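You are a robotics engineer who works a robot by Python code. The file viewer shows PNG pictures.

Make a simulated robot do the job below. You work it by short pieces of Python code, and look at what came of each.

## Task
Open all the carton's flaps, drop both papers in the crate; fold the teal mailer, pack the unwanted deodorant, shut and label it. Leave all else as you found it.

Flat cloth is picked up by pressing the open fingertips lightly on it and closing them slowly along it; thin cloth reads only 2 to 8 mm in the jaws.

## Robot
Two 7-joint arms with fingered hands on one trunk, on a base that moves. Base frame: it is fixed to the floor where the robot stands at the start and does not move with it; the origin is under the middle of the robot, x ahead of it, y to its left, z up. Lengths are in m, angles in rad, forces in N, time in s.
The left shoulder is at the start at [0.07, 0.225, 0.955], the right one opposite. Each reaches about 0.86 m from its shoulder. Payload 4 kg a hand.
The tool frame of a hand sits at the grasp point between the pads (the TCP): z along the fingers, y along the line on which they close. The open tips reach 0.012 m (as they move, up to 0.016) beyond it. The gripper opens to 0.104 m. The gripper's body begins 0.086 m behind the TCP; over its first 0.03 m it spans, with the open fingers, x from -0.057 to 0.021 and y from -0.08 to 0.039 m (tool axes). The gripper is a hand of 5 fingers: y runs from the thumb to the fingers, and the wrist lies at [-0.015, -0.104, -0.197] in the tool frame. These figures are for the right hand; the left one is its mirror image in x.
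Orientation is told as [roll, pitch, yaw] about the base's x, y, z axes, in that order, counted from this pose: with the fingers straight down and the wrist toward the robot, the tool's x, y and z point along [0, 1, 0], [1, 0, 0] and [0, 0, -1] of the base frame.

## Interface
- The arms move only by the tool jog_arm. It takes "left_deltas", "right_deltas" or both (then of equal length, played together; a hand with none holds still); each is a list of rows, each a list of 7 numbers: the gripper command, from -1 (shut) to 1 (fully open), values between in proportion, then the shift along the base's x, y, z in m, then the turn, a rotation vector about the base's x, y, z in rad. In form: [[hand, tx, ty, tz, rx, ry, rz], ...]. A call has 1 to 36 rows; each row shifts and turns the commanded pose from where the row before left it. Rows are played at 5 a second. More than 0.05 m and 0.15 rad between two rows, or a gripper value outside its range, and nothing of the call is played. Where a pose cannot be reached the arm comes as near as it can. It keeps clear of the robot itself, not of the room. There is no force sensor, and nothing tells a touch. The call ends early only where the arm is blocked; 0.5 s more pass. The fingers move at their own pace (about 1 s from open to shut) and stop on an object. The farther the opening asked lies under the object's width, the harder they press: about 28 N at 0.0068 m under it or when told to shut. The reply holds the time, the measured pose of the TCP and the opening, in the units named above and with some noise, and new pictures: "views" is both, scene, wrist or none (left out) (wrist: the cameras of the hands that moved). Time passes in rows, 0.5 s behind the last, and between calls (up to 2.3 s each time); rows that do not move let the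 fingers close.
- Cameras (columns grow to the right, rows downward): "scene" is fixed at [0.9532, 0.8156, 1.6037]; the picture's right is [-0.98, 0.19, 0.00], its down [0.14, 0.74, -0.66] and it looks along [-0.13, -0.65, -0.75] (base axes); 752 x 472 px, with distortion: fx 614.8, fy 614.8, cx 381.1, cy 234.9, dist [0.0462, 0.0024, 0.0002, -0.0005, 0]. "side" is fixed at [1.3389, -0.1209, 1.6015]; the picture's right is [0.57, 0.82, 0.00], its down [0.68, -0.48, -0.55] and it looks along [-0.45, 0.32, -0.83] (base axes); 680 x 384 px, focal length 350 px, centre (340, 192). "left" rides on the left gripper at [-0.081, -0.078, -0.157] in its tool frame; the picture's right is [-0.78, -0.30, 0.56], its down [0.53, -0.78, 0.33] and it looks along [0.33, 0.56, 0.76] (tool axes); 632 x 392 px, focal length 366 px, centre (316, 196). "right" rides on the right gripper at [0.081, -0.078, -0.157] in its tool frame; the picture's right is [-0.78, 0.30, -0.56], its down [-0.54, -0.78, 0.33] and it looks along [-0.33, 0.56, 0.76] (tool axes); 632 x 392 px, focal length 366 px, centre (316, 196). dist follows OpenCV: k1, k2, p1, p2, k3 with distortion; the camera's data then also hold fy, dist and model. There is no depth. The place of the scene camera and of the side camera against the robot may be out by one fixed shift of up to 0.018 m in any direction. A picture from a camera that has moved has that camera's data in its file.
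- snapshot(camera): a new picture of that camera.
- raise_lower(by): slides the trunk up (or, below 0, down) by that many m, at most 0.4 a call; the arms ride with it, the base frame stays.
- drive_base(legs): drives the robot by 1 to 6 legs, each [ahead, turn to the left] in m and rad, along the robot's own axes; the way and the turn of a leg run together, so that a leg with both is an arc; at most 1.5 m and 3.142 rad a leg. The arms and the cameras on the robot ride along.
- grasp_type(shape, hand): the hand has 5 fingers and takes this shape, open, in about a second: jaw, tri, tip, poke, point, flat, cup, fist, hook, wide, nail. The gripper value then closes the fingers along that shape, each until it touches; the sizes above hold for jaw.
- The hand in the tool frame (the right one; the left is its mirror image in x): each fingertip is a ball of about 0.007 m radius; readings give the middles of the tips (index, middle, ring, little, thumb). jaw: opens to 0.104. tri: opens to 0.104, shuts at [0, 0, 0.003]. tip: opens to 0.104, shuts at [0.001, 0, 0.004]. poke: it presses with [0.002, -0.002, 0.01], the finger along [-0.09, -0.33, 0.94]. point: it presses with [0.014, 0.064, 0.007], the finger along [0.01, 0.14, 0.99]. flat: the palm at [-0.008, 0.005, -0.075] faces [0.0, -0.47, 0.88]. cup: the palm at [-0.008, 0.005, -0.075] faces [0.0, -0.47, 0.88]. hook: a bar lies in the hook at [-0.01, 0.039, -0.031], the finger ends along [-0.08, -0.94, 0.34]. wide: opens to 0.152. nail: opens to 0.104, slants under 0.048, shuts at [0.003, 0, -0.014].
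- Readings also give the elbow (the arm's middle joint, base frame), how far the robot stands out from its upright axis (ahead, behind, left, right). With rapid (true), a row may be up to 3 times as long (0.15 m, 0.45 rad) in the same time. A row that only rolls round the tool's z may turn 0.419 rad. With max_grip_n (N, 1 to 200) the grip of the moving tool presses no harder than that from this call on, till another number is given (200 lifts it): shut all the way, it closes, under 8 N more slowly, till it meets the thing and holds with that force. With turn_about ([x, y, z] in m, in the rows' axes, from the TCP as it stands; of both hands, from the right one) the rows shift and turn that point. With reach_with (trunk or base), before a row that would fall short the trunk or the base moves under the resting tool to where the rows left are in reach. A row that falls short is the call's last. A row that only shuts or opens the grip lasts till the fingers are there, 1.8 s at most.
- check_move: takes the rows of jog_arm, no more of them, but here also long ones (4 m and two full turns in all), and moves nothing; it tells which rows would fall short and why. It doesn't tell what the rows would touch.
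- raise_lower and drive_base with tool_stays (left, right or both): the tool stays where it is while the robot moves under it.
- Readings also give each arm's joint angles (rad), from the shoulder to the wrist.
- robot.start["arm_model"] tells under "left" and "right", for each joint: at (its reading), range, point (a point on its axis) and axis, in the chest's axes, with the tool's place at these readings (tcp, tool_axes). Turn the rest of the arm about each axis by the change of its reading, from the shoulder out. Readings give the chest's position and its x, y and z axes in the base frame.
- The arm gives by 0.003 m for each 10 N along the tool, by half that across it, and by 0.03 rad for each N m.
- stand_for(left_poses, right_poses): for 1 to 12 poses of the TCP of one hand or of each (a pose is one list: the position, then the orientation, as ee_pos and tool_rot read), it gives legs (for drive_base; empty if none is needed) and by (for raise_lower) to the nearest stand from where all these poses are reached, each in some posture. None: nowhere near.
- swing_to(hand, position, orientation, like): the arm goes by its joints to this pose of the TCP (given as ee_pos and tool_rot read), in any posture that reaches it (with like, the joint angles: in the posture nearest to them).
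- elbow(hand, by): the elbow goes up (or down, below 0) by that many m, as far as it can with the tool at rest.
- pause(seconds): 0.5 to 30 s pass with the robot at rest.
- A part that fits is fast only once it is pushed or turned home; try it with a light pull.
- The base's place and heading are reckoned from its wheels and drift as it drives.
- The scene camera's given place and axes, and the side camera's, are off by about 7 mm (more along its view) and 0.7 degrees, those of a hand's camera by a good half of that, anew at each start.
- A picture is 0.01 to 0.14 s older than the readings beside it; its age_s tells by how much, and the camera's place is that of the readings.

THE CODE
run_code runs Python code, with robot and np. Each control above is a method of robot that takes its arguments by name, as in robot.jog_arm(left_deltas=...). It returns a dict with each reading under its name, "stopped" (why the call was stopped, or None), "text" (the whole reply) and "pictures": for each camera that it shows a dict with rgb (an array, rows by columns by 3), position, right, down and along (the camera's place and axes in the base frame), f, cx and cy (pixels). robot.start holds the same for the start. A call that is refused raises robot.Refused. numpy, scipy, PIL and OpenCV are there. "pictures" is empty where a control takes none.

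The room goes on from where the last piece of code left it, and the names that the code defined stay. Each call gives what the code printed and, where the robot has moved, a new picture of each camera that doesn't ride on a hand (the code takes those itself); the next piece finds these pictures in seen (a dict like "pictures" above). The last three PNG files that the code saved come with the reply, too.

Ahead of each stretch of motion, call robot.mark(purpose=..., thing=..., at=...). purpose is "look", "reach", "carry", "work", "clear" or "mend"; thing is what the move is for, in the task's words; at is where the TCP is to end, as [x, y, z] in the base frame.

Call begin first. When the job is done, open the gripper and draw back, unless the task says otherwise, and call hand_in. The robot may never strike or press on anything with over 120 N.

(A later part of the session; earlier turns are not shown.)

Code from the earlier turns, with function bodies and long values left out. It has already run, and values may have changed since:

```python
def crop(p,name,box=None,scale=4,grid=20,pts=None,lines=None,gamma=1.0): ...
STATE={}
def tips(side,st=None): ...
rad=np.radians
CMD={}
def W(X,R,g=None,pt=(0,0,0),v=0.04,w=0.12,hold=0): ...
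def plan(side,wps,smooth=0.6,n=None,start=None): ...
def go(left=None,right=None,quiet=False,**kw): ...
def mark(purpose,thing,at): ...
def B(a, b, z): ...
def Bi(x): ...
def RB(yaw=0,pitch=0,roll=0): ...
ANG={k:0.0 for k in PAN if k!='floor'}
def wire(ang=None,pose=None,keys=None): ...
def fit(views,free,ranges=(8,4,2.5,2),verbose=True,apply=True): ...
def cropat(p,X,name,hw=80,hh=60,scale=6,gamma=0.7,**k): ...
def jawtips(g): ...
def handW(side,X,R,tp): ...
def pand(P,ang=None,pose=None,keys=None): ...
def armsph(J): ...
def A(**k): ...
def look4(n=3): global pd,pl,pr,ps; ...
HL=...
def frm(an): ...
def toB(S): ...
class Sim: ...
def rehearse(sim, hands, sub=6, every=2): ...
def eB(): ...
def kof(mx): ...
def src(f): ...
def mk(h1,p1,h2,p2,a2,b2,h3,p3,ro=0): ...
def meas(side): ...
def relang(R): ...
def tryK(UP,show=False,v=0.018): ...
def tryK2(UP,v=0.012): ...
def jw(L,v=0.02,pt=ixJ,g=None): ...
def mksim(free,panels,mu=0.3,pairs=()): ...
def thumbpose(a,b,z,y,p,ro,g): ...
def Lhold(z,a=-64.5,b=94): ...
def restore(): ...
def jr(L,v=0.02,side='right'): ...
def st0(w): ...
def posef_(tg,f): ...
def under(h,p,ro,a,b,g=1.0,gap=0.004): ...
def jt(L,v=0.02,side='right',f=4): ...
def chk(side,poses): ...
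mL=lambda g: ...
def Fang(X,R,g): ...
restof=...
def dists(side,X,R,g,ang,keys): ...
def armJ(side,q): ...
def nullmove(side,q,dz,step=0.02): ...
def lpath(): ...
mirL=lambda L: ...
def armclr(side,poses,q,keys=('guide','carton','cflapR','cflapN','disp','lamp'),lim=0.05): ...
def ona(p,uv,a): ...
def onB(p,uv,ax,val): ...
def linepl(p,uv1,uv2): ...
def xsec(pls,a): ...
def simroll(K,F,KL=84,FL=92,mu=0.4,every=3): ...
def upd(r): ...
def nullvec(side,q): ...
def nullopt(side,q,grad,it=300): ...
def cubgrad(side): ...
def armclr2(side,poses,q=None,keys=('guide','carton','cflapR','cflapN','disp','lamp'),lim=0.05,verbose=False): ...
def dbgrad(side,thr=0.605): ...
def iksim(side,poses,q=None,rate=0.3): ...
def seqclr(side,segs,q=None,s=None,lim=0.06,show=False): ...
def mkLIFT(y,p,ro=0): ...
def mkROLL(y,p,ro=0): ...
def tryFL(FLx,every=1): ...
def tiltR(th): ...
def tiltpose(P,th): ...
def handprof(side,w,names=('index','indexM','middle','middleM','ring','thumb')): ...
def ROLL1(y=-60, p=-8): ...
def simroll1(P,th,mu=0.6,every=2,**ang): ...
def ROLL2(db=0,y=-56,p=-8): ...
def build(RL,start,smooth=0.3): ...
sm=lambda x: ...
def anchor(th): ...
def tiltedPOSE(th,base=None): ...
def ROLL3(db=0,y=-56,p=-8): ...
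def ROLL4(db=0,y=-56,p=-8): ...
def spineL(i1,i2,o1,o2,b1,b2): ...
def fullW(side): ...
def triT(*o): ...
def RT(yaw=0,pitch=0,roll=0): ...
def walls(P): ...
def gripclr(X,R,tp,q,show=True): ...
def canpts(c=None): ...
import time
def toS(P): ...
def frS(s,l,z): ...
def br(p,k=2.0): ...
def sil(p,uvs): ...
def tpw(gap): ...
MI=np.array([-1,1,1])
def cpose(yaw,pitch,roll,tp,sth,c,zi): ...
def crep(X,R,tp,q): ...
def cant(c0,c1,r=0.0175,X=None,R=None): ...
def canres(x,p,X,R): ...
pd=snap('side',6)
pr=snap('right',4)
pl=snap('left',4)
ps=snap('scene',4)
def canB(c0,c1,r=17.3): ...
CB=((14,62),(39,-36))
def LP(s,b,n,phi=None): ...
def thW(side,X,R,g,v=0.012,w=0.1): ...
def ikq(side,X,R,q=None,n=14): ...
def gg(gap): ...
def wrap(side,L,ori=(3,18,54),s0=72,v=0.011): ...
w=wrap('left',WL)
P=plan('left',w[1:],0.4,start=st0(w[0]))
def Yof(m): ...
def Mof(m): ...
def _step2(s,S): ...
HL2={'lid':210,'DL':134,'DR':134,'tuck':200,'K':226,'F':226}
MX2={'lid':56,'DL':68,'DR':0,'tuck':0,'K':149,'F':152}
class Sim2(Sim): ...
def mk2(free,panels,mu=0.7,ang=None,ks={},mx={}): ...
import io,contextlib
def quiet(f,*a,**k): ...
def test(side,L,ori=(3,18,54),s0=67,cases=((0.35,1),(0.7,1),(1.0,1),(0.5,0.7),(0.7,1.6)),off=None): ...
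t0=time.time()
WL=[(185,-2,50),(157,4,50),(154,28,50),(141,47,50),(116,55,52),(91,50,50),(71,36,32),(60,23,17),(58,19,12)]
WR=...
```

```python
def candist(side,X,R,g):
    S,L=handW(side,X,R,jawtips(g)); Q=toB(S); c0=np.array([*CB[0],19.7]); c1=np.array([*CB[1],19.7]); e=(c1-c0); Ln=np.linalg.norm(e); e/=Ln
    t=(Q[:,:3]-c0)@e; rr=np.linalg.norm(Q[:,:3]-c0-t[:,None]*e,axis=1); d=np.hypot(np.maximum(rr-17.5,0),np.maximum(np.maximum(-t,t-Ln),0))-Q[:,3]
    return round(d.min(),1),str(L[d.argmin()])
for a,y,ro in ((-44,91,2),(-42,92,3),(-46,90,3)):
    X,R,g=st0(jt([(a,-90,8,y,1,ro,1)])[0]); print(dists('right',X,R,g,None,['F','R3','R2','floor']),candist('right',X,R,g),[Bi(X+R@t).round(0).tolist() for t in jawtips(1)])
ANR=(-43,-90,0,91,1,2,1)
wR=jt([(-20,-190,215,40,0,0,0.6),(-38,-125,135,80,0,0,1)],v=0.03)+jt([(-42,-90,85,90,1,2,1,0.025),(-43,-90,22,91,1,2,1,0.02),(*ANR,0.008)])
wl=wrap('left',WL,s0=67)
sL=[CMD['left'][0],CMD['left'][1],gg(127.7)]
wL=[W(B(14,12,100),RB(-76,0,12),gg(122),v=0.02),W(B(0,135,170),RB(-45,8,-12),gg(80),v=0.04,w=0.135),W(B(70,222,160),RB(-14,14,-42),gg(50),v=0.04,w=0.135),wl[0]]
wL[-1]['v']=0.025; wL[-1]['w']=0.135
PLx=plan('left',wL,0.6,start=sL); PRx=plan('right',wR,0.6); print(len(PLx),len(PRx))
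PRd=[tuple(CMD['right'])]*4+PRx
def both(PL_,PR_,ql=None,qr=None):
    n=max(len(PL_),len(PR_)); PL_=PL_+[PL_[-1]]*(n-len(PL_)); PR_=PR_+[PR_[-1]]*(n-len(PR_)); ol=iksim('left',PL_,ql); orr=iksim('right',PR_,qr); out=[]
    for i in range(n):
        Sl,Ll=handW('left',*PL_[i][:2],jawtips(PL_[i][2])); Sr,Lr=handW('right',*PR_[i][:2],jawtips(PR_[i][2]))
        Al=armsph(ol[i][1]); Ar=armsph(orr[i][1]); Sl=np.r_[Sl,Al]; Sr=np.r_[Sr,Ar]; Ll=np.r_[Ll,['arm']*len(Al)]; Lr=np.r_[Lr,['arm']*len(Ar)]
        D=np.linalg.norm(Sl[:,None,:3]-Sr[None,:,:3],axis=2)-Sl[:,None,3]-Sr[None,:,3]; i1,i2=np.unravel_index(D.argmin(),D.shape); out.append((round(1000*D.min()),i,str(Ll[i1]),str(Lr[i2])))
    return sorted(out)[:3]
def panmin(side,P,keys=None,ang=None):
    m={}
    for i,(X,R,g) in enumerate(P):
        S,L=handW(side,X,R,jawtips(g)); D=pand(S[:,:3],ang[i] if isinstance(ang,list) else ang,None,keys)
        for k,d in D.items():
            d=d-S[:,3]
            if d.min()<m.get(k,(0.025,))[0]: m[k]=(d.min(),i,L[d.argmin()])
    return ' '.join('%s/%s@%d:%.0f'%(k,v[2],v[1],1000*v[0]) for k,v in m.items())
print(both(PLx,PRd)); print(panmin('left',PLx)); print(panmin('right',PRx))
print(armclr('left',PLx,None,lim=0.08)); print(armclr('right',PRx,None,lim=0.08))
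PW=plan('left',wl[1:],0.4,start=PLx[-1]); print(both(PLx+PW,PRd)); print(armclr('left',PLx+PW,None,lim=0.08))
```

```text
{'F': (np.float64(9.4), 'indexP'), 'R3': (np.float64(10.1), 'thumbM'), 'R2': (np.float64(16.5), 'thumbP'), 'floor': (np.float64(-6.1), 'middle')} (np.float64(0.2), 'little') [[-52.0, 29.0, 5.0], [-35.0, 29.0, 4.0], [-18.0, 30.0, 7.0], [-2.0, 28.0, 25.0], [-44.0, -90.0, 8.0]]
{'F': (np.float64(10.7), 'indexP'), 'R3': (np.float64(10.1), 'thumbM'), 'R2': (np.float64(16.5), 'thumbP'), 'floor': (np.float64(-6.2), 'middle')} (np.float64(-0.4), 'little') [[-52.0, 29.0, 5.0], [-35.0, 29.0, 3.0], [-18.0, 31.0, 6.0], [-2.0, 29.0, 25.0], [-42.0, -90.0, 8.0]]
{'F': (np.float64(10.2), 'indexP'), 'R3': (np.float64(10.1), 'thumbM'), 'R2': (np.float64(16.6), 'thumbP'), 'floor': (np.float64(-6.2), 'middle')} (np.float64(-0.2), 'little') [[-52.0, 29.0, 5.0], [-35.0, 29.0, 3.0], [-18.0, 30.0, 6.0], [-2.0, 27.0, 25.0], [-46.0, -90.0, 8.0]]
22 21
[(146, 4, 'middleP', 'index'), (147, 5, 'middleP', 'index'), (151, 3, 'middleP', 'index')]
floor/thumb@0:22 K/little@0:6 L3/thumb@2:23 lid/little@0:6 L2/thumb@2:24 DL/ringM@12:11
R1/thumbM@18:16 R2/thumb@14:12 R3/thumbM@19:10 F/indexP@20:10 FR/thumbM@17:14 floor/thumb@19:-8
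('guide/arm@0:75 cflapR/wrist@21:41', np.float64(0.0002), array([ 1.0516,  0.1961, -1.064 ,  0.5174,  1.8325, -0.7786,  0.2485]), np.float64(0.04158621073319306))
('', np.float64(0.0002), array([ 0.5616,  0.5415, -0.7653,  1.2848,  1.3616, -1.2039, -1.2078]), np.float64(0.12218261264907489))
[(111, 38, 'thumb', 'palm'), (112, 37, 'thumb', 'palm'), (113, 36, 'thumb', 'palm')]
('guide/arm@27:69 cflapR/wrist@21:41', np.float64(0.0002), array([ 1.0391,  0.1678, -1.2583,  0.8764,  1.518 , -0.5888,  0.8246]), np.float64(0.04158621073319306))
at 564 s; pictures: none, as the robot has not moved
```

```python
def conv(P): return [(X,R,(g+1)*104/152-1) for X,R,g in P]
ANR=(-47.5,-90,0,91,1,1,1)
wR=jt([(-20,-190,215,40,0,0,0.6),(-38,-125,135,80,0,0,1)],v=0.03)+jt([(-44,-90,85,90,1,1,1,0.025),(-47.5,-90,22,91,1,1,1,0.02),(*ANR,0.008)])
wL[1]['X']=B(-5,140,170); wL[2]['X']=B(62,228,162)
PLx=plan('left',wL,0.6,start=sL); PRx=plan('right',wR,0.6); PRd=[tuple(CMD['right'])]*3+PRx
print(both(PLx,PRd)); print(panmin('left',PLx)); print(panmin('right',PRx),candist('right',*PRx[-1]))
mark('reach','teal mailer: left dust flap',PLx[-1][0])
r=go(left=conv(PLx),right=PRd)
print((np.array(STATE['left_fingertips'])*1000).round(1).tolist(),(jawtips(gg(50))*1000).round(1).tolist())
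print([Bi(t).round(1).tolist() for t in tips('right')])
look4(4)
crop(br(pl,1.2),'a.png',None,2,20,gamma=0.75,lines=wire(keys=['lid','DL','tuck','L1','K']),pts=tips('left'))
cropat(ps,B(60,60,110),'b.png',130,110,4,lines=wire(keys=['F','lid','DL','DR','tuck','L1']),pts=tips('left'))
crop(br(pr,1.2),'c.png',None,2,20,gamma=0.75,lines=wire(keys=['lid','DL','L3','K','F']))
```

```text
[(135, 5, 'middleP', 'index'), (137, 4, 'middleP', 'index'), (141, 6, 'middleP', 'index')]
floor/thumb@0:22 K/little@0:6 L3/thumb@2:23 lid/little@0:6 L2/thumb@2:24 DL/middleM@12:18
R1/thumbM@18:16 R2/thumb@14:12 R3/thumbM@19:10 F/indexP@20:5 FR/thumbM@17:13 floor/thumb@19:-8 (np.float64(3.0), 'little')
left at T [0.6313 0.2983 0.8668] err mm [-1.3  0.6  1.3] rot err [ 0.002 -0.003  0.002] gap 0.0498 elbow [0.346 0.6   1.097] q [1.091, 0.192, -1.215, 0.471, 2.012, -0.75, 0.194]
right at T [0.3782 0.1481 0.7631] err mm [-1.   0.3 12.1] rot err [ 0.046 -0.011  0.001] gap 0.0981 elbow [0.059 0.002 0.988] q [0.473, 0.511, -0.602, 1.344, 1.302, -1.265, -1.244]
t 569.7 chest z 1.2407
[[-4.9, 31.8, 3.8], [11.4, 31.7, 5.1], [27.4, 32.0, 0.2], [43.2, 35.2, -12.0], [-0.8, -32.1, 3.1]] [[6.0, 32.0, 3.5], [-11.0, 32.0, 4.0], [-27.5, 33.0, 0.0], [-42.5, 32.6, -15.4], [0.0, -33.0, 2.5]]
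[[-56.5, 28.6, 11.7], [-40.0, 28.1, 10.4], [-22.3, 29.5, 13.9], [-9.0, 24.6, 33.6], [-48.8, -88.9, 9.4]]
at 570 s; pictures: scene, side, a.png, b.png, c.png
```

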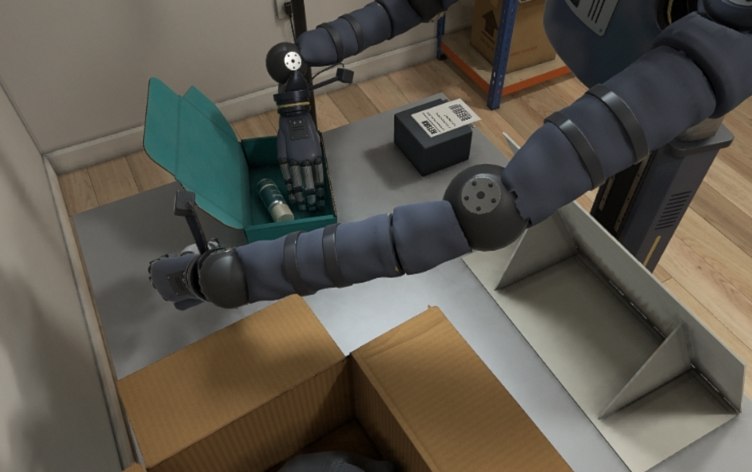

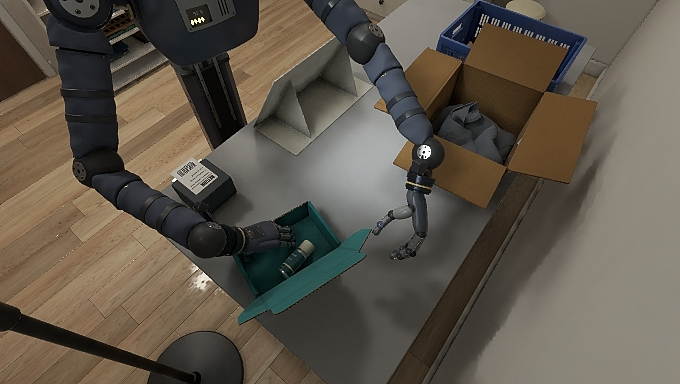

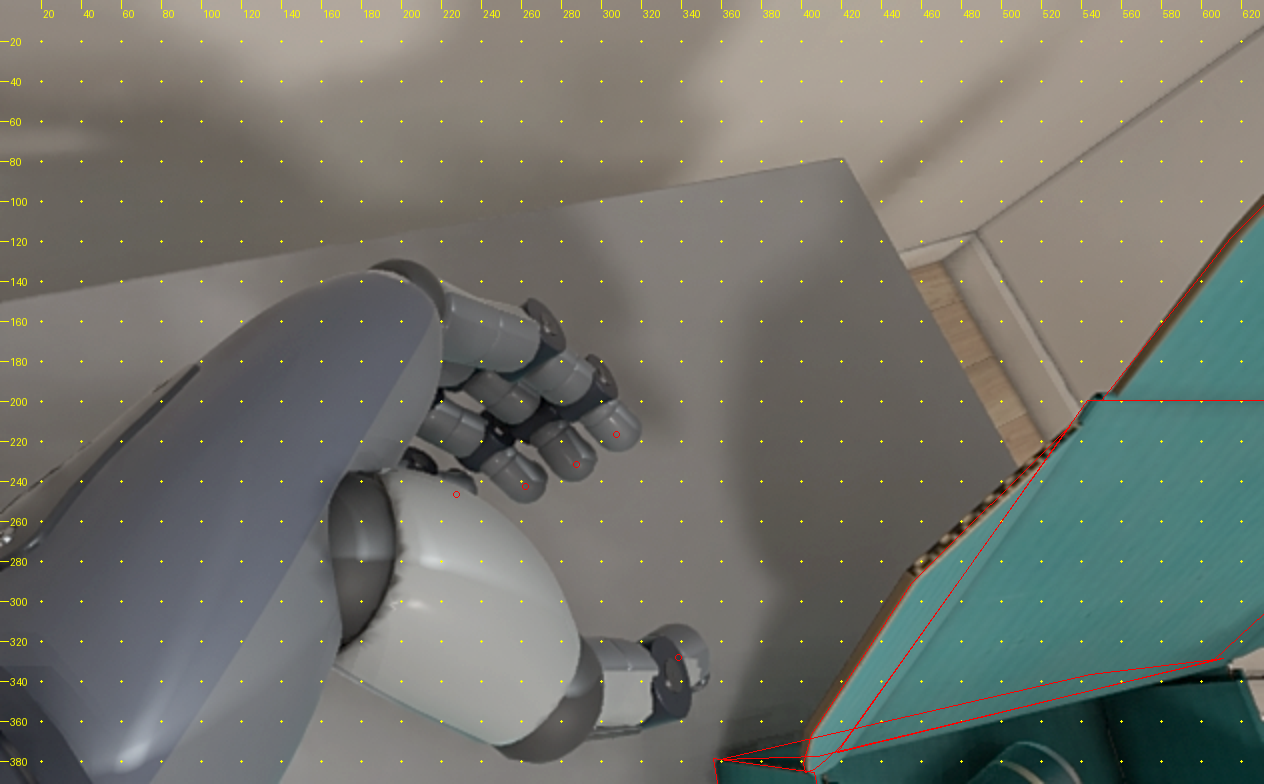

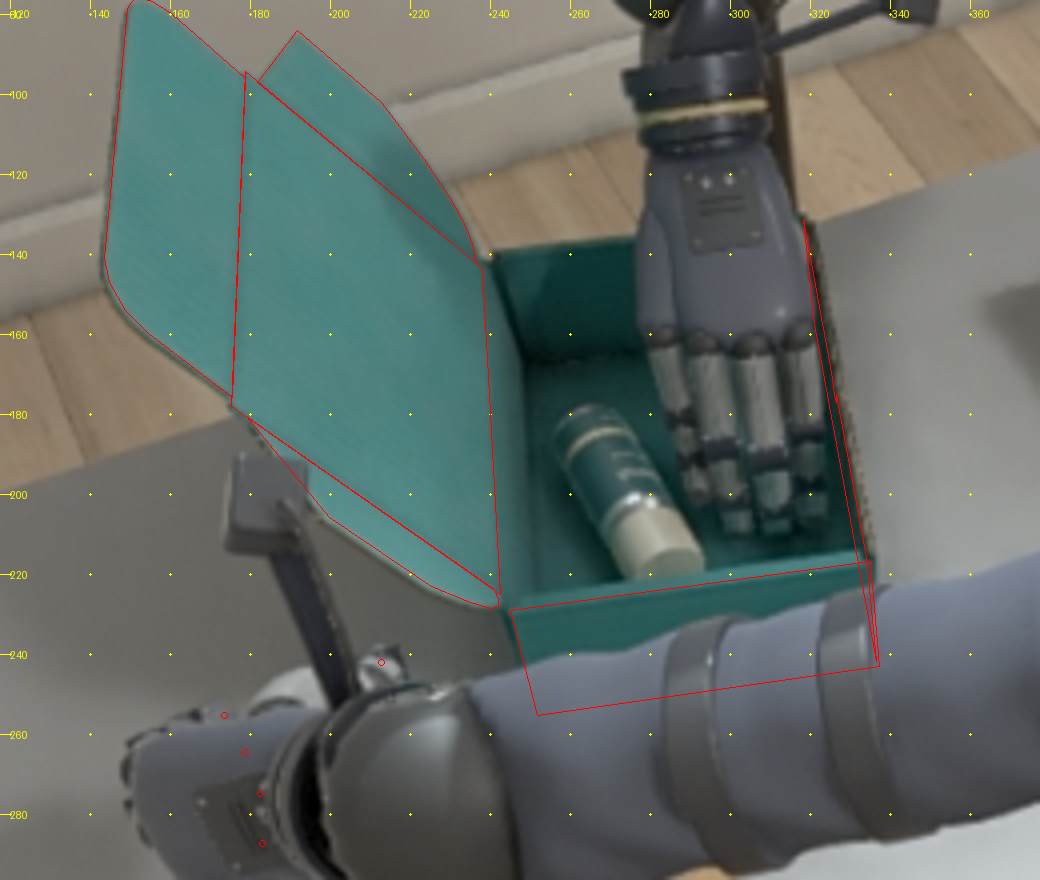

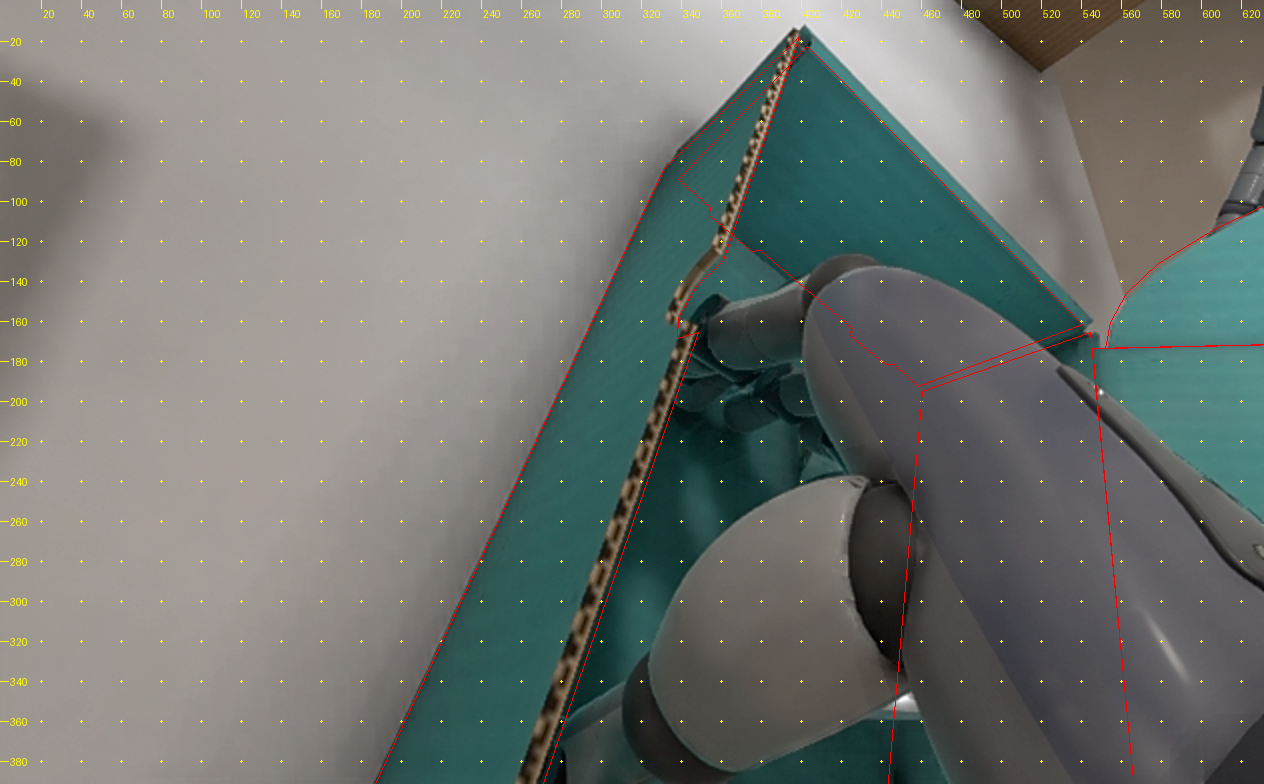

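```python
wl=wrap('left',WL,s0=67); wl[1]['v']=0.014
PW=plan('left',wl[1:],0.4,start=PLx[-1]); print(len(PW),[round(Bi(X+R@(jawtips(g)[4]*MI))[1]) for X,R,g in PW])
mark('work','teal mailer: left dust flap',PW[-1][0])
k=[i for i,(X,R,g) in enumerate(PW) if Bi(X+R@(jawtips(g)[4]*MI))[1]<122][0]
r=go(left=conv(PW[:k+1]))
look4(3)
sim=mk2(['lid','DL'],['lid','DL','tuck']); res=quiet(rehearse,sim,[('left',PW[:k+1],'jaw')]); print({f:round(sim.an[f]) for f in sim.free})
ANG.update({f:sim.an[f] for f in sim.free})
a_,p_=fit([ps,pd,pl,pr],['x','y','th','lid','DL'],apply=False)
crop(br(pl,1.2),'a.png',None,2,20,gamma=0.75,lines=wire(a_,p_,keys=['lid','DL','tuck','L1','K']),pts=tips('left'))
cropat(ps,B(60,60,110),'b.png',130,110,4,lines=wire(a_,p_,keys=['F','lid','DL','DR','tuck','L1']),pts=tips('left'))
```

```text
16 [181, 169, 158, 155, 154, 148, 142, 132, 122, 111, 100, 90, 79, 69, 60, 58]
left at T [0.5701 0.2515 0.8947] err mm [-0.1  0.9 -0.4] rot err [ 0.003 -0.004 -0.003] gap 0.0519 elbow [0.349 0.655 1.116] q [1.15, 0.363, -1.501, 1.018, 1.824, -0.503, 0.745]
t 572.0 chest z 1.2417
{'lid': -21, 'DL': 78}
n {'floor': 102, 'F': 80, 'K': 46, 'FR': 12, 'KL': 4, 'L1': 68, 'R1': 70, 'R2': 40, 'lid': 35, 'DL': 61, 'DR': 71, 'tuck': 87, 'KR': 1, 'L2': 39} med res 0.52
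{'x': 0.9616, 'y': -0.0188, 'th': -1.0, 'lid': -20.8, 'DL': 86.9} centre T [0.4356 0.1625 0.    ]
at 573 s; pictures: scene, side, a.png, b.png
```

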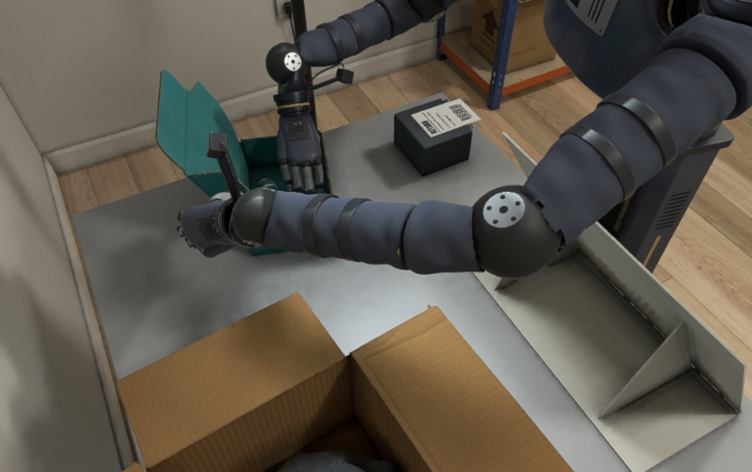

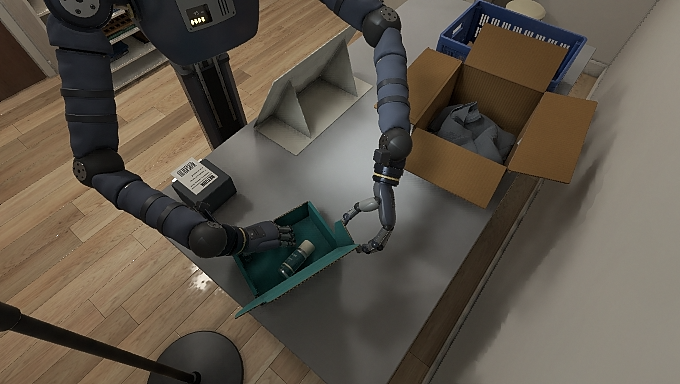

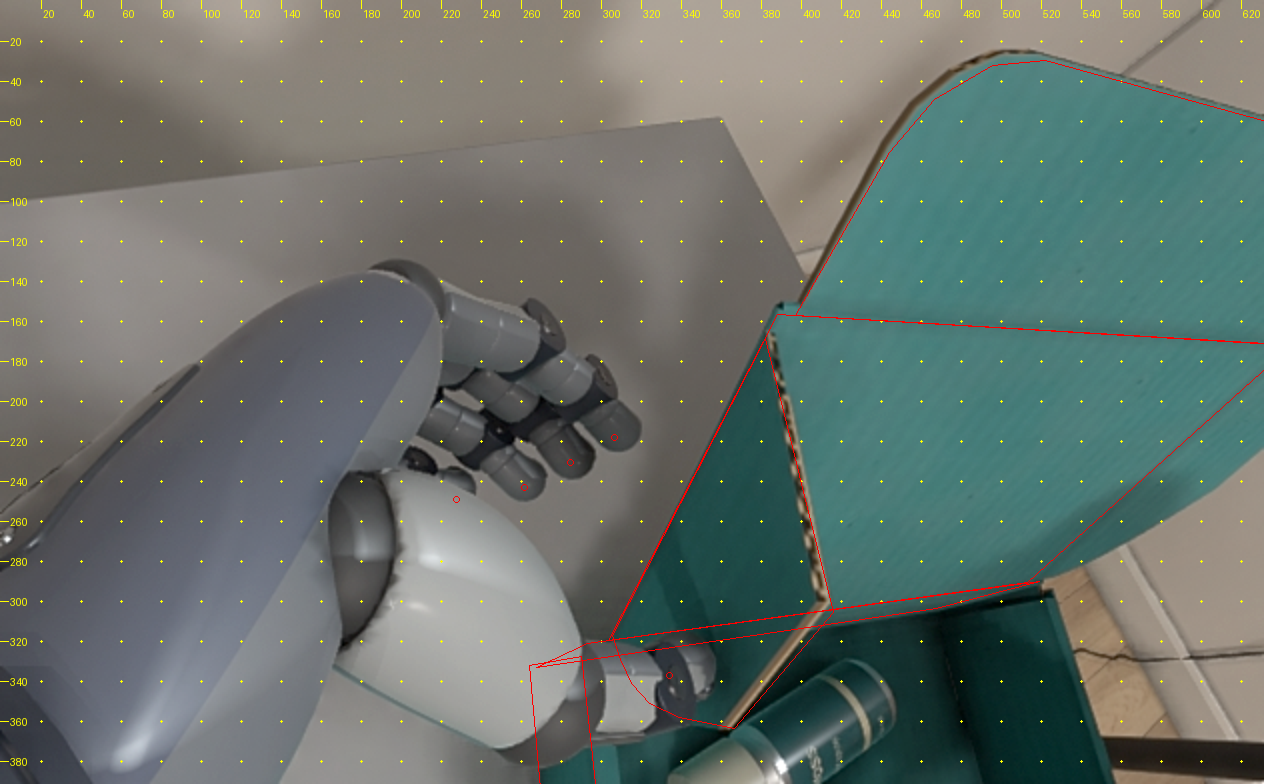

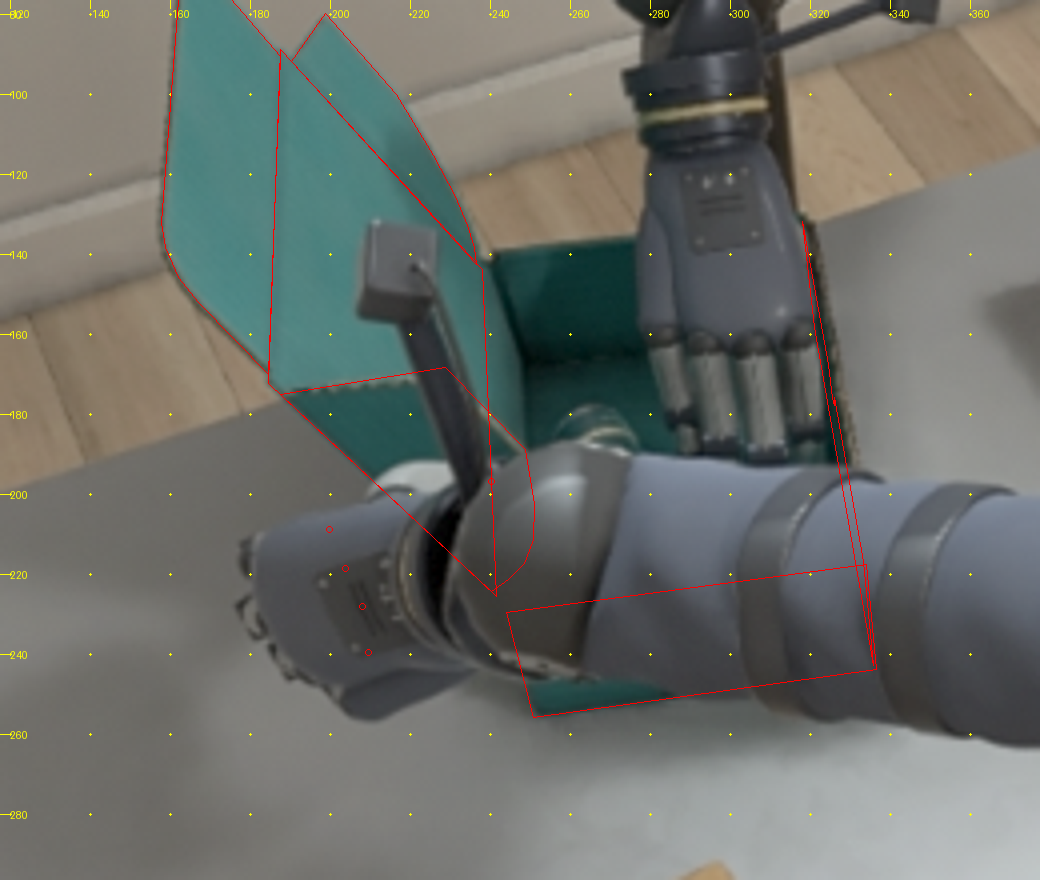

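```python
r=go(left=conv(PW[k+1:]+[PW[-1]]),max_grip_n=15)
print((np.array(STATE['left_fingertips'])*1000).round(1).tolist())
look4(3)
ANG.update(lid=-28,DL=166)
a_,p_=fit([ps,pd,pl,pr],['lid'],apply=False)
crop(br(pl,1.2),'a.png',None,2,20,gamma=0.75,lines=wire(a_,p_,keys=['lid','DL','tuck']),pts=tips('left'))
cropat(pd,B(100,60,130),'b.png',60,45,9,lines=wire(a_,p_,keys=['lid','DL','tuck']),pts=tips('left'))
```

```text
left at T [0.5612 0.1868 0.8838] err mm [0.8 0.9 0.9] rot err [ 0.001 -0.002 -0.001] gap 0.0263 elbow [0.352 0.595 1.11 ] q [1.154, 0.182, -1.541, 0.855, 1.82, -0.466, 0.773]
t 577.5 chest z 1.2416
[[-6.2, 18.2, 2.9], [10.8, 21.5, 3.9], [26.8, 17.5, -0.2], [43.4, 20.5, -11.3], [-1.3, -15.4, 0.8]]
n {'floor': 67, 'F': 59, 'K': 21, 'FL': 5, 'FR': 15, 'KL': 19, 'L1': 97, 'R1': 69, 'R2': 39, 'lid': 37, 'DL': 31, 'DR': 87, 'tuck': 97, 'L2': 42} med res 0.65
{'lid': -29.2} centre T [0.4342 0.1616 0.    ]
at 579 s; pictures: scene, side, a.png, b.png
```

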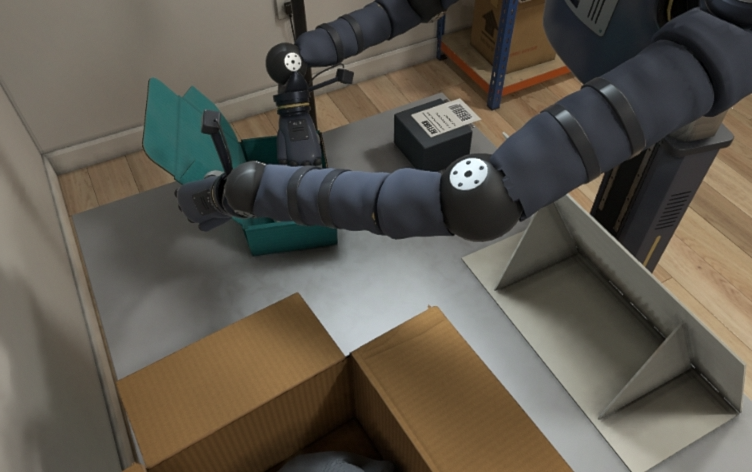

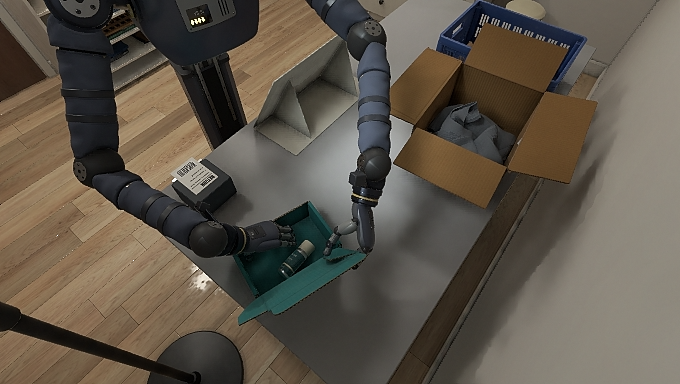

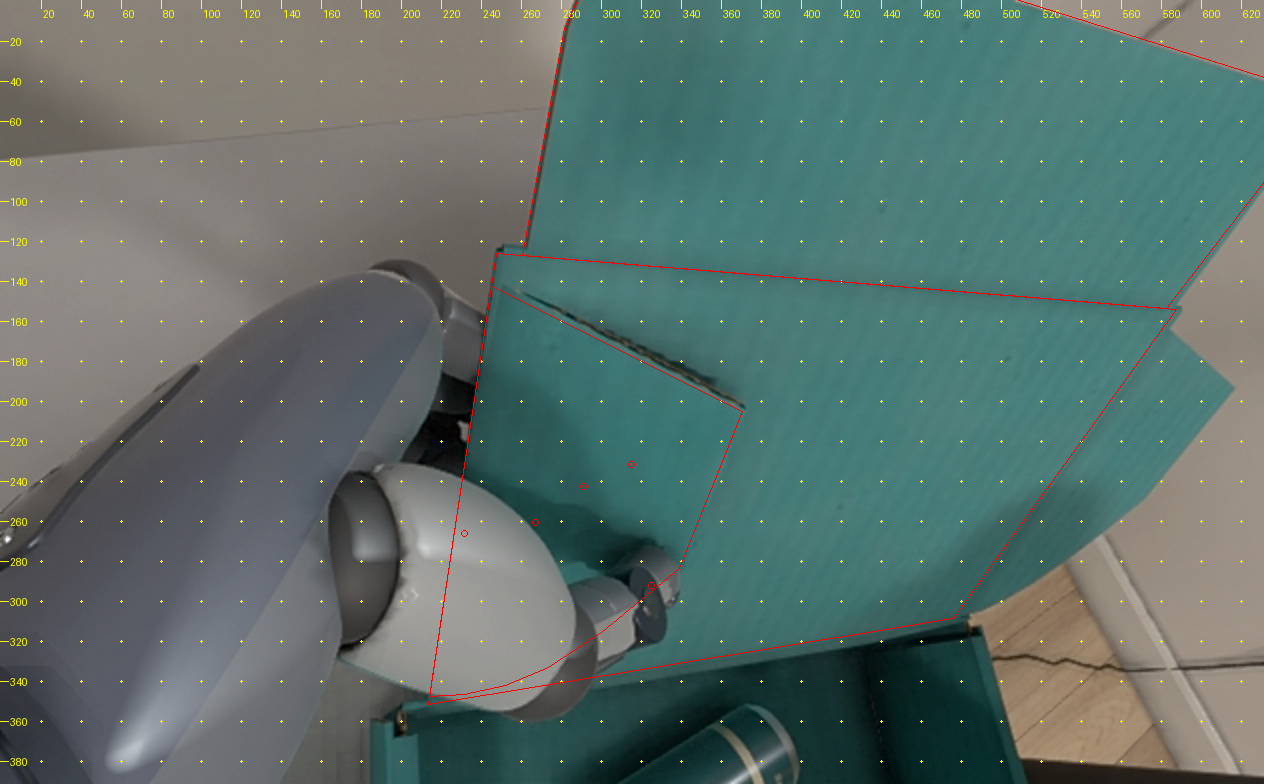

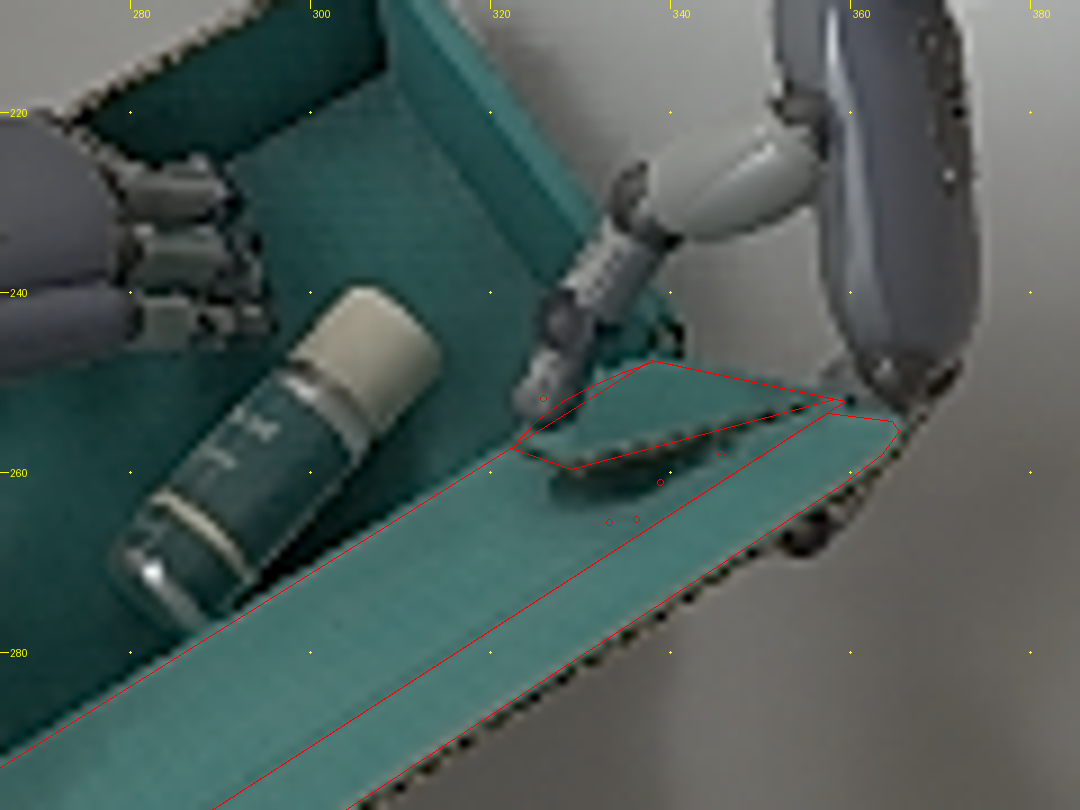

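```python
wo=wrap('left',[(70,38,38,0.012),(96,54,58,0.016),(135,60,68,0.022),(165,66,74,0.025)],s0=69)
PO=plan('left',wo,0.4,start=PW[-1]); print(len(PO))
mark('clear','teal mailer: left dust flap',PO[-1][0])
r=go(left=conv(PO),max_grip_n=200)
look4(3)
ANG.update(lid=-29,DL=93)
a_,p_=fit([ps,pd,pl,pr],['x','y','th','lid','DL'],apply=False)
crop(br(pl,1.2),'a.png',None,2,20,gamma=0.75,lines=wire(a_,p_,keys=['lid','DL','tuck']),pts=tips('left'))
cropat(pd,B(100,60,130),'b.png',60,45,9,lines=wire(a_,p_,keys=['lid','DL','tuck']),pts=tips('left'))
```

```text
8
left at T [0.5832 0.2937 0.8992] err mm [ 0.   1.5 -0.7] rot err [-0.    -0.003  0.002] gap 0.0724 elbow [0.347 0.678 1.115] q [1.138, 0.445, -1.459, 1.035, 1.892, -0.55, 0.642]
t 581.1 chest z 1.2424
n {'F': 92, 'FR': 18, 'R1': 70, 'R2': 43, 'lid': 46, 'DL': 65, 'DR': 72, 'tuck': 95, 'floor': 53, 'KR': 1, 'L1': 54, 'L2': 36, 'K': 13, 'KL': 10} med res 0.38
{'x': 0.9611, 'y': -0.019, 'th': -1.0, 'lid': -23.4, 'DL': 96.0} centre T [0.4351 0.1624 0.    ]
at 582 s; pictures: scene, side, a.png, b.png
```

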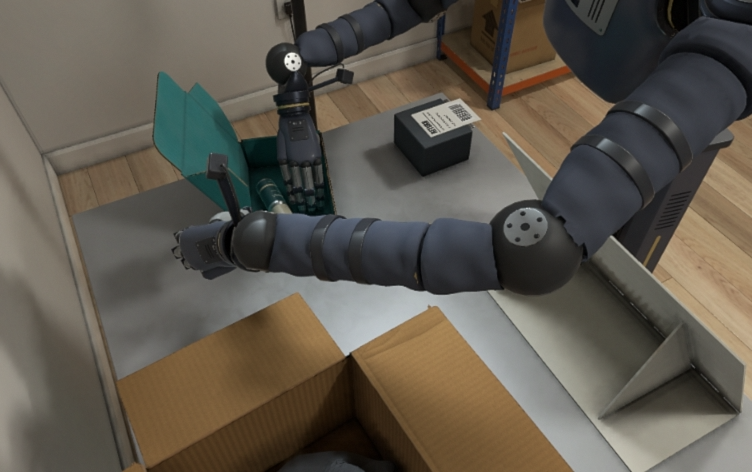

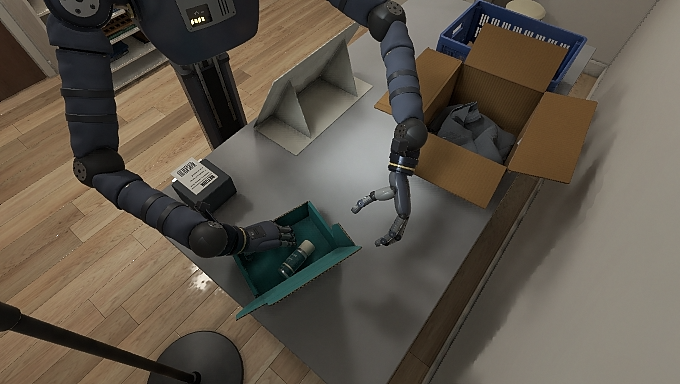

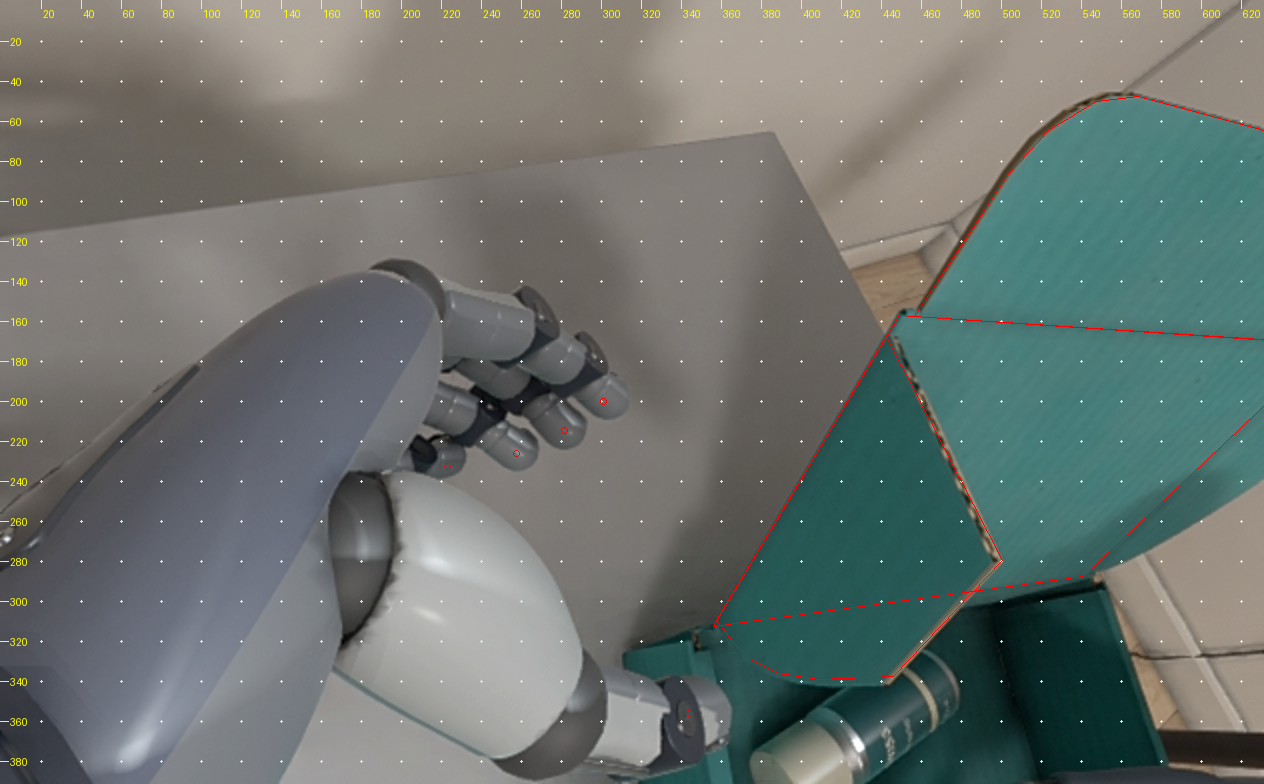

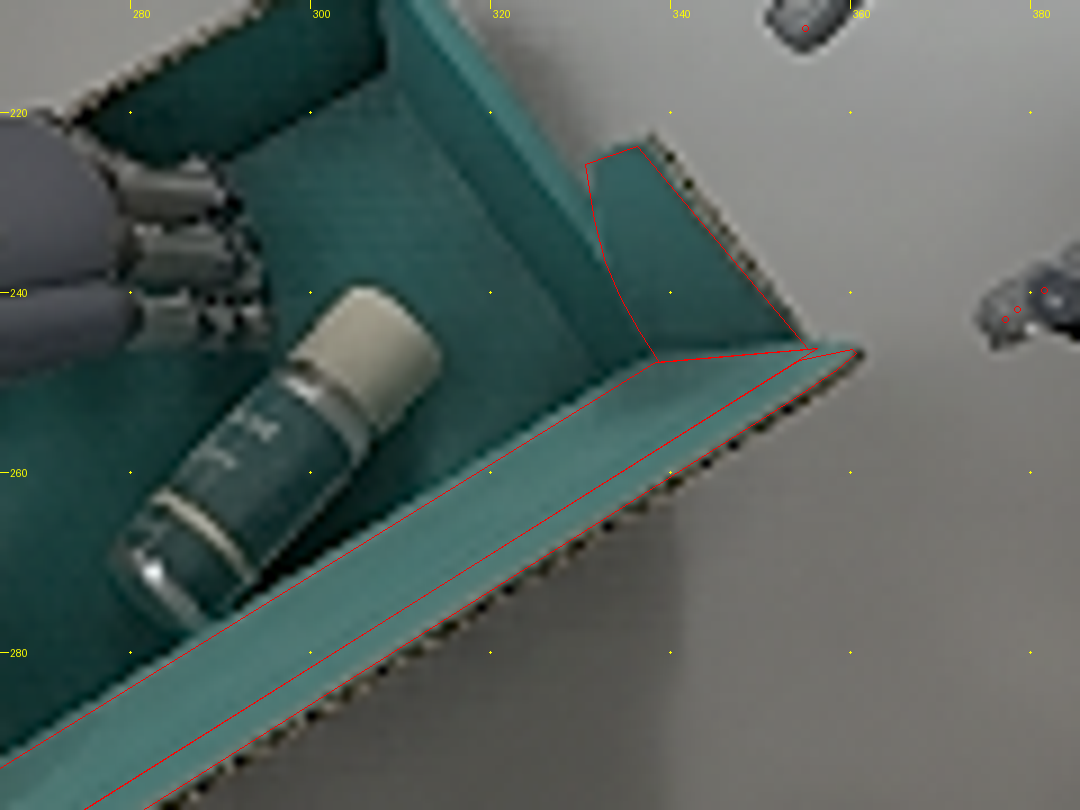

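```python
a_,p_=fit([ps,pd,pl,pr],['x','y','th','lid','DL','DR','tuck'],apply=True); MX2['DL']=166
WR=[(186,-20,50),(159,-11,50),(159,13,50),(155,34,50),(143,52,50),(118,58,52),(91,51,50),(71,36,32),(60,23,17),(58,19,12)]
test('right',WR,s0=66)
wr=wrap('right',WR,s0=66)
ANL=(-40,90,0,-91,1,-1,1)
sL=PO[-1]
wL=[W(B(25,205,175),RB(-25,14,-32),gg(90),v=0.04,w=0.135),W(B(-32,95,150),RB(-72,6,-6),1,v=0.04,w=0.135)]+jt([(-39,90,88,-90,2,-1,1,0.028),(-40,90,22,-91,1,-1,1,0.022),(*ANL,0.008)],side='left')
wR=jt([(-45,-90,30,91,1,1,1,0.015),(-42,-92,100,88,1,1,0.9,0.03)])+[W(B(-15,-150,175),RB(45,8,14),gg(80),v=0.04,w=0.135),W(B(66,-232,160),RB(14,14,42),gg(50),v=0.04,w=0.135),dict(wr[0],v=0.025,w=0.135)]
PLx=plan('left',wL,0.6,start=sL); PRx=plan('right',wR,0.6); print(len(PLx),len(PRx))
PLd=[sL]*2+PLx
print(both(PLd,PRx)); print(panmin('left',PLx),candist('left',*PLx[-1])); print(panmin('right',PRx))
print(armclr('left',PLx,None,lim=0.08)); 
PW=plan('right',[dict(wr[1],v=0.014)]+wr[2:],0.4,start=PRx[-1]); print(armclr('right',PRx+PW,None,lim=0.1)); print(both(PLd,PRx+PW))
```

```text
n {'floor': 58, 'F': 93, 'FR': 17, 'R1': 73, 'R2': 44, 'lid': 46, 'DL': 65, 'DR': 71, 'tuck': 91, 'L1': 52, 'L2': 36, 'K': 13, 'KL': 10} med res 0.36
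{'x': 0.9611, 'y': -0.0196, 'th': -1.1, 'lid': -23.8, 'DL': 94.4, 'DR': 1.2, 'tuck': 4.1} centre T [0.4349 0.1618 0.    ]
right 19 mu0.35 k1.0: max 166 rest 95 lid[-26,-5]r-24 | mu0.70 k1.0: max 166 rest 95 lid[-25,-7]r-24 | mu1.00 k1.0: max 167 rest 95 lid[-25,-8]r-24 | mu0.50 k0.7: max 29 rest 10 lid[-24,22]r-10 | mu0.70 k1.6: max 166 rest 95 lid[-25,-12]r-24
25 24
[(153, 4, 'thumb', 'ringP'), (155, 3, 'thumb', 'ringP'), (162, 5, 'thumb', 'middleP')]
DL/little@11:0 L2/thumbM@19:12 F/indexP@24:12 FL/thumbM@22:13 L1/thumbM@24:16 L3/thumbM@24:10 floor/thumb@23:-8 (np.float64(9.2), 'little')
floor/thumb@0:-8 F/indexP@0:4 FR/thumbM@0:13 R1/thumb@3:15 R2/thumb@3:10 R3/thumb@3:9 DR/thumb@22:21
('guide/arm@24:51 cflapR/palm@0:67', np.float64(0.0002), array([ 0.9889,  0.0104, -1.5114,  0.8309,  1.6897, -0.8579, -1.094 ]), np.float64(0.05141952677281937))
('lamp/arm@17:55', np.float64(0.0082), array([ 0.6492,  0.5735, -0.5164,  1.1341,  1.4082, -0.9396,  0.5285]), np.float64(0.055706975391387116))
[(106, 40, 'palm', 'thumb'), (106, 41, 'palm', 'thumb'), (108, 39, 'palm', 'thumb')]
at 582 s; pictures: none, as the robot has not moved
```

```python
oriR=(-8,15,54)
test('right',WR,ori=oriR,s0=66,cases=((0.35,1),(0.7,1),(0.7,0.7),(0.7,1.6)))
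wr=wrap('right',WR,ori=oriR,s0=66)
wL=[W(B(10,222,170),RB(-22,14,-32),gg(90),v=0.04,w=0.135),W(B(-45,120,155),RB(-66,8,-8),1,v=0.04,w=0.135)]+jt([(-40,92,92,-90,2,-1,1,0.028),(-40,90,22,-91,1,-1,1,0.022),(*ANL,0.008)],side='left')
wR=jt([(-45,-90,30,91,1,1,1,0.015),(-42,-90,100,88,1,1,0.9,0.03)])+[W(B(-5,-145,175),RB(48,8,14),gg(80),v=0.04,w=0.135),W(B(72,-228,160),RB(20,13,40),gg(50),v=0.04,w=0.135),dict(wr[0],v=0.025,w=0.135)]
PLx=plan('left',wL,0.6,start=sL); PRx=plan('right',wR,0.6); print(len(PLx),len(PRx))
PLd=PLx
print(both(PLd,PRx)); print(panmin('left',PLx),candist('left',*PLx[-1])); print(panmin('right',PRx))
print(armclr('left',PLx,None,lim=0.08)); 
PW=plan('right',[dict(wr[1],v=0.014)]+wr[2:],0.4,start=PRx[-1]); print(armclr('right',PRx+PW,None,lim=0.1)); print(both(PLd,PRx+PW))
_=chk('right',PRx); _=chk('left',conv(PLx))
```

```text
right 19 mu0.35 k1.0: max 168 rest 96 lid[-25,-3]r-24 | mu0.70 k1.0: max 168 rest 96 lid[-24,-7]r-24 | mu0.70 k0.7: max 168 rest 96 lid[-24,1]r-24 | mu0.70 k1.6: max 168 rest 96 lid[-24,-12]r-24
25 23
[(168, 7, 'index', 'middleP'), (169, 6, 'index', 'middleP'), (170, 5, 'index', 'ringP')]
DL/little@11:21 L2/thumb@18:11 L3/thumbM@19:10 F/indexP@24:12 FL/thumbM@19:13 L1/thumbM@19:16 floor/thumb@23:-8 (np.float64(9.2), 'little')
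floor/thumb@0:-8 F/indexP@0:4 FR/thumbM@0:13 R1/thumbM@0:15 R2/thumb@3:11 R3/thumbM@0:9 DR/thumb@21:21
('guide/arm@24:52 cflapR/palm@1:65', np.float64(0.0002), array([ 0.9941,  0.0107, -1.5238,  0.8309,  1.7025, -0.8524, -1.0949]), np.float64(0.0524703855776623))
('lamp/arm@16:65', np.float64(0.0287), array([ 0.7302,  0.5003, -0.4673,  0.9446,  1.4995, -1.0844,  0.2031]), np.float64(0.06598292425377916))
[(106, 39, 'palm', 'thumb'), (106, 40, 'palm', 'thumb'), (108, 38, 'palm', 'thumb')]
right hand would fall short: row 20, 21, 22 (row 20: the arm is stretched; short by 0.01 m and 0.035 rad; the last pose is in reach with the trunk moved by -0.1 m; with reach_with the robot looks for a place from which the rows are in reach)
right fingertips at the last pose, as now bent (base frame): [[1.171, -0.194, 0.849], [1.17, -0.204, 0.834], [1.168, -0.216, 0.823], [1.168, -0.241, 0.823], [1.062, -0.211, 0.875]]
every row is in reach
left fingertips at the last pose, as now bent (base frame): [[0.913, -0.032, 0.746], [0.93, -0.032, 0.746], [0.946, -0.033, 0.748], [0.963, -0.035, 0.763], [0.922, 0.057, 0.749]]
at 585 s; pictures: scene, side
```

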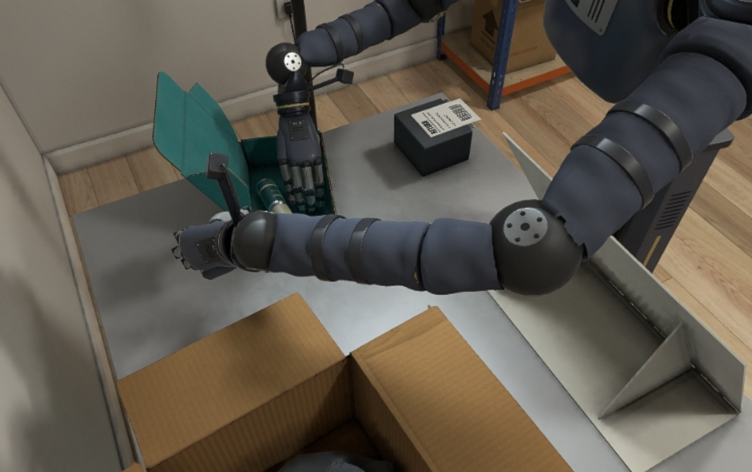

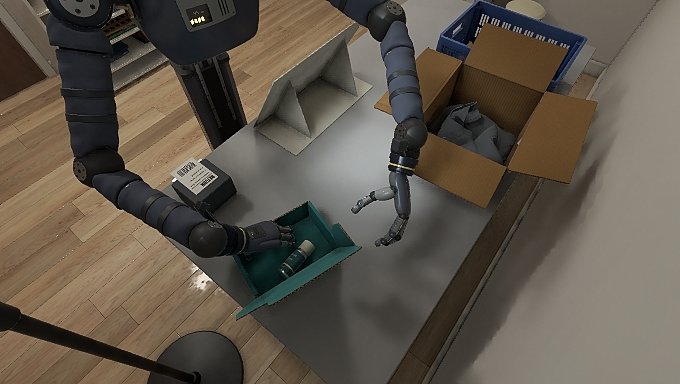

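```python
oriR=(6,16,54)
WR=[(183,-19,42),(159,-11,42),(159,13,46),(155,34,50),(143,52,50),(118,58,52),(91,51,50),(71,36,32),(60,23,17),(58,19,12)]
test('right',WR,ori=oriR,s0=66,cases=((0.35,1),(0.7,1),(0.7,0.7),(0.7,1.6)))
wr=wrap('right',WR,ori=oriR,s0=66)
wR=jt([(-45,-90,30,91,1,1,1,0.015),(-42,-90,100,88,1,1,0.9,0.03)])+[W(B(-5,-145,175),RB(44,8,14),gg(80),v=0.04,w=0.135),W(B(72,-222,160),RB(8,13,40),gg(42),v=0.04,w=0.135),dict(wr[0],v=0.025,w=0.135)]
PRx=plan('right',wR,0.6); print(len(PLx),len(PRx))
print(both(PLd,PRx)); print(panmin('right',PRx))
PW=plan('right',[dict(wr[1],v=0.014)]+wr[2:],0.4,start=PRx[-1]); print(armclr('right',PRx+PW,None,lim=0.1)); print(both(PLd,PRx+PW))
_=chk('right',PRx+PW[:8])
```

```text
right 18 mu0.35 k1.0: max 167 rest 95 lid[-26,-6]r-24 | mu0.70 k1.0: max 167 rest 95 lid[-25,-7]r-24 | mu0.70 k0.7: max 167 rest 95 lid[-25,-2]r-24 | mu0.70 k1.6: max 167 rest 95 lid[-25,-12]r-24
25 24
[(165, 7, 'index', 'middleP'), (167, 8, 'index', 'middleP'), (168, 6, 'index', 'middleP')]
floor/thumb@0:-8 F/indexP@0:4 FR/thumbM@0:13 R1/thumbM@0:15 R2/thumb@3:11 R3/thumbM@0:9 DR/thumb@22:18
('lamp/arm@18:65', np.float64(0.0002), array([ 0.5912,  0.5713, -0.467 ,  1.2066,  1.3278, -0.8946,  0.5921]), np.float64(0.06593085983445873))
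[(106, 40, 'palm', 'thumb'), (106, 41, 'palm', 'thumb'), (108, 39, 'palm', 'thumb')]
every row is in reach
right fingertips at the last pose, as now bent (base frame): [[1.114, -0.176, 0.878], [1.11, -0.185, 0.864], [1.105, -0.197, 0.852], [1.099, -0.22, 0.852], [1.004, -0.167, 0.907]]
at 587 s; pictures: scene, side
```

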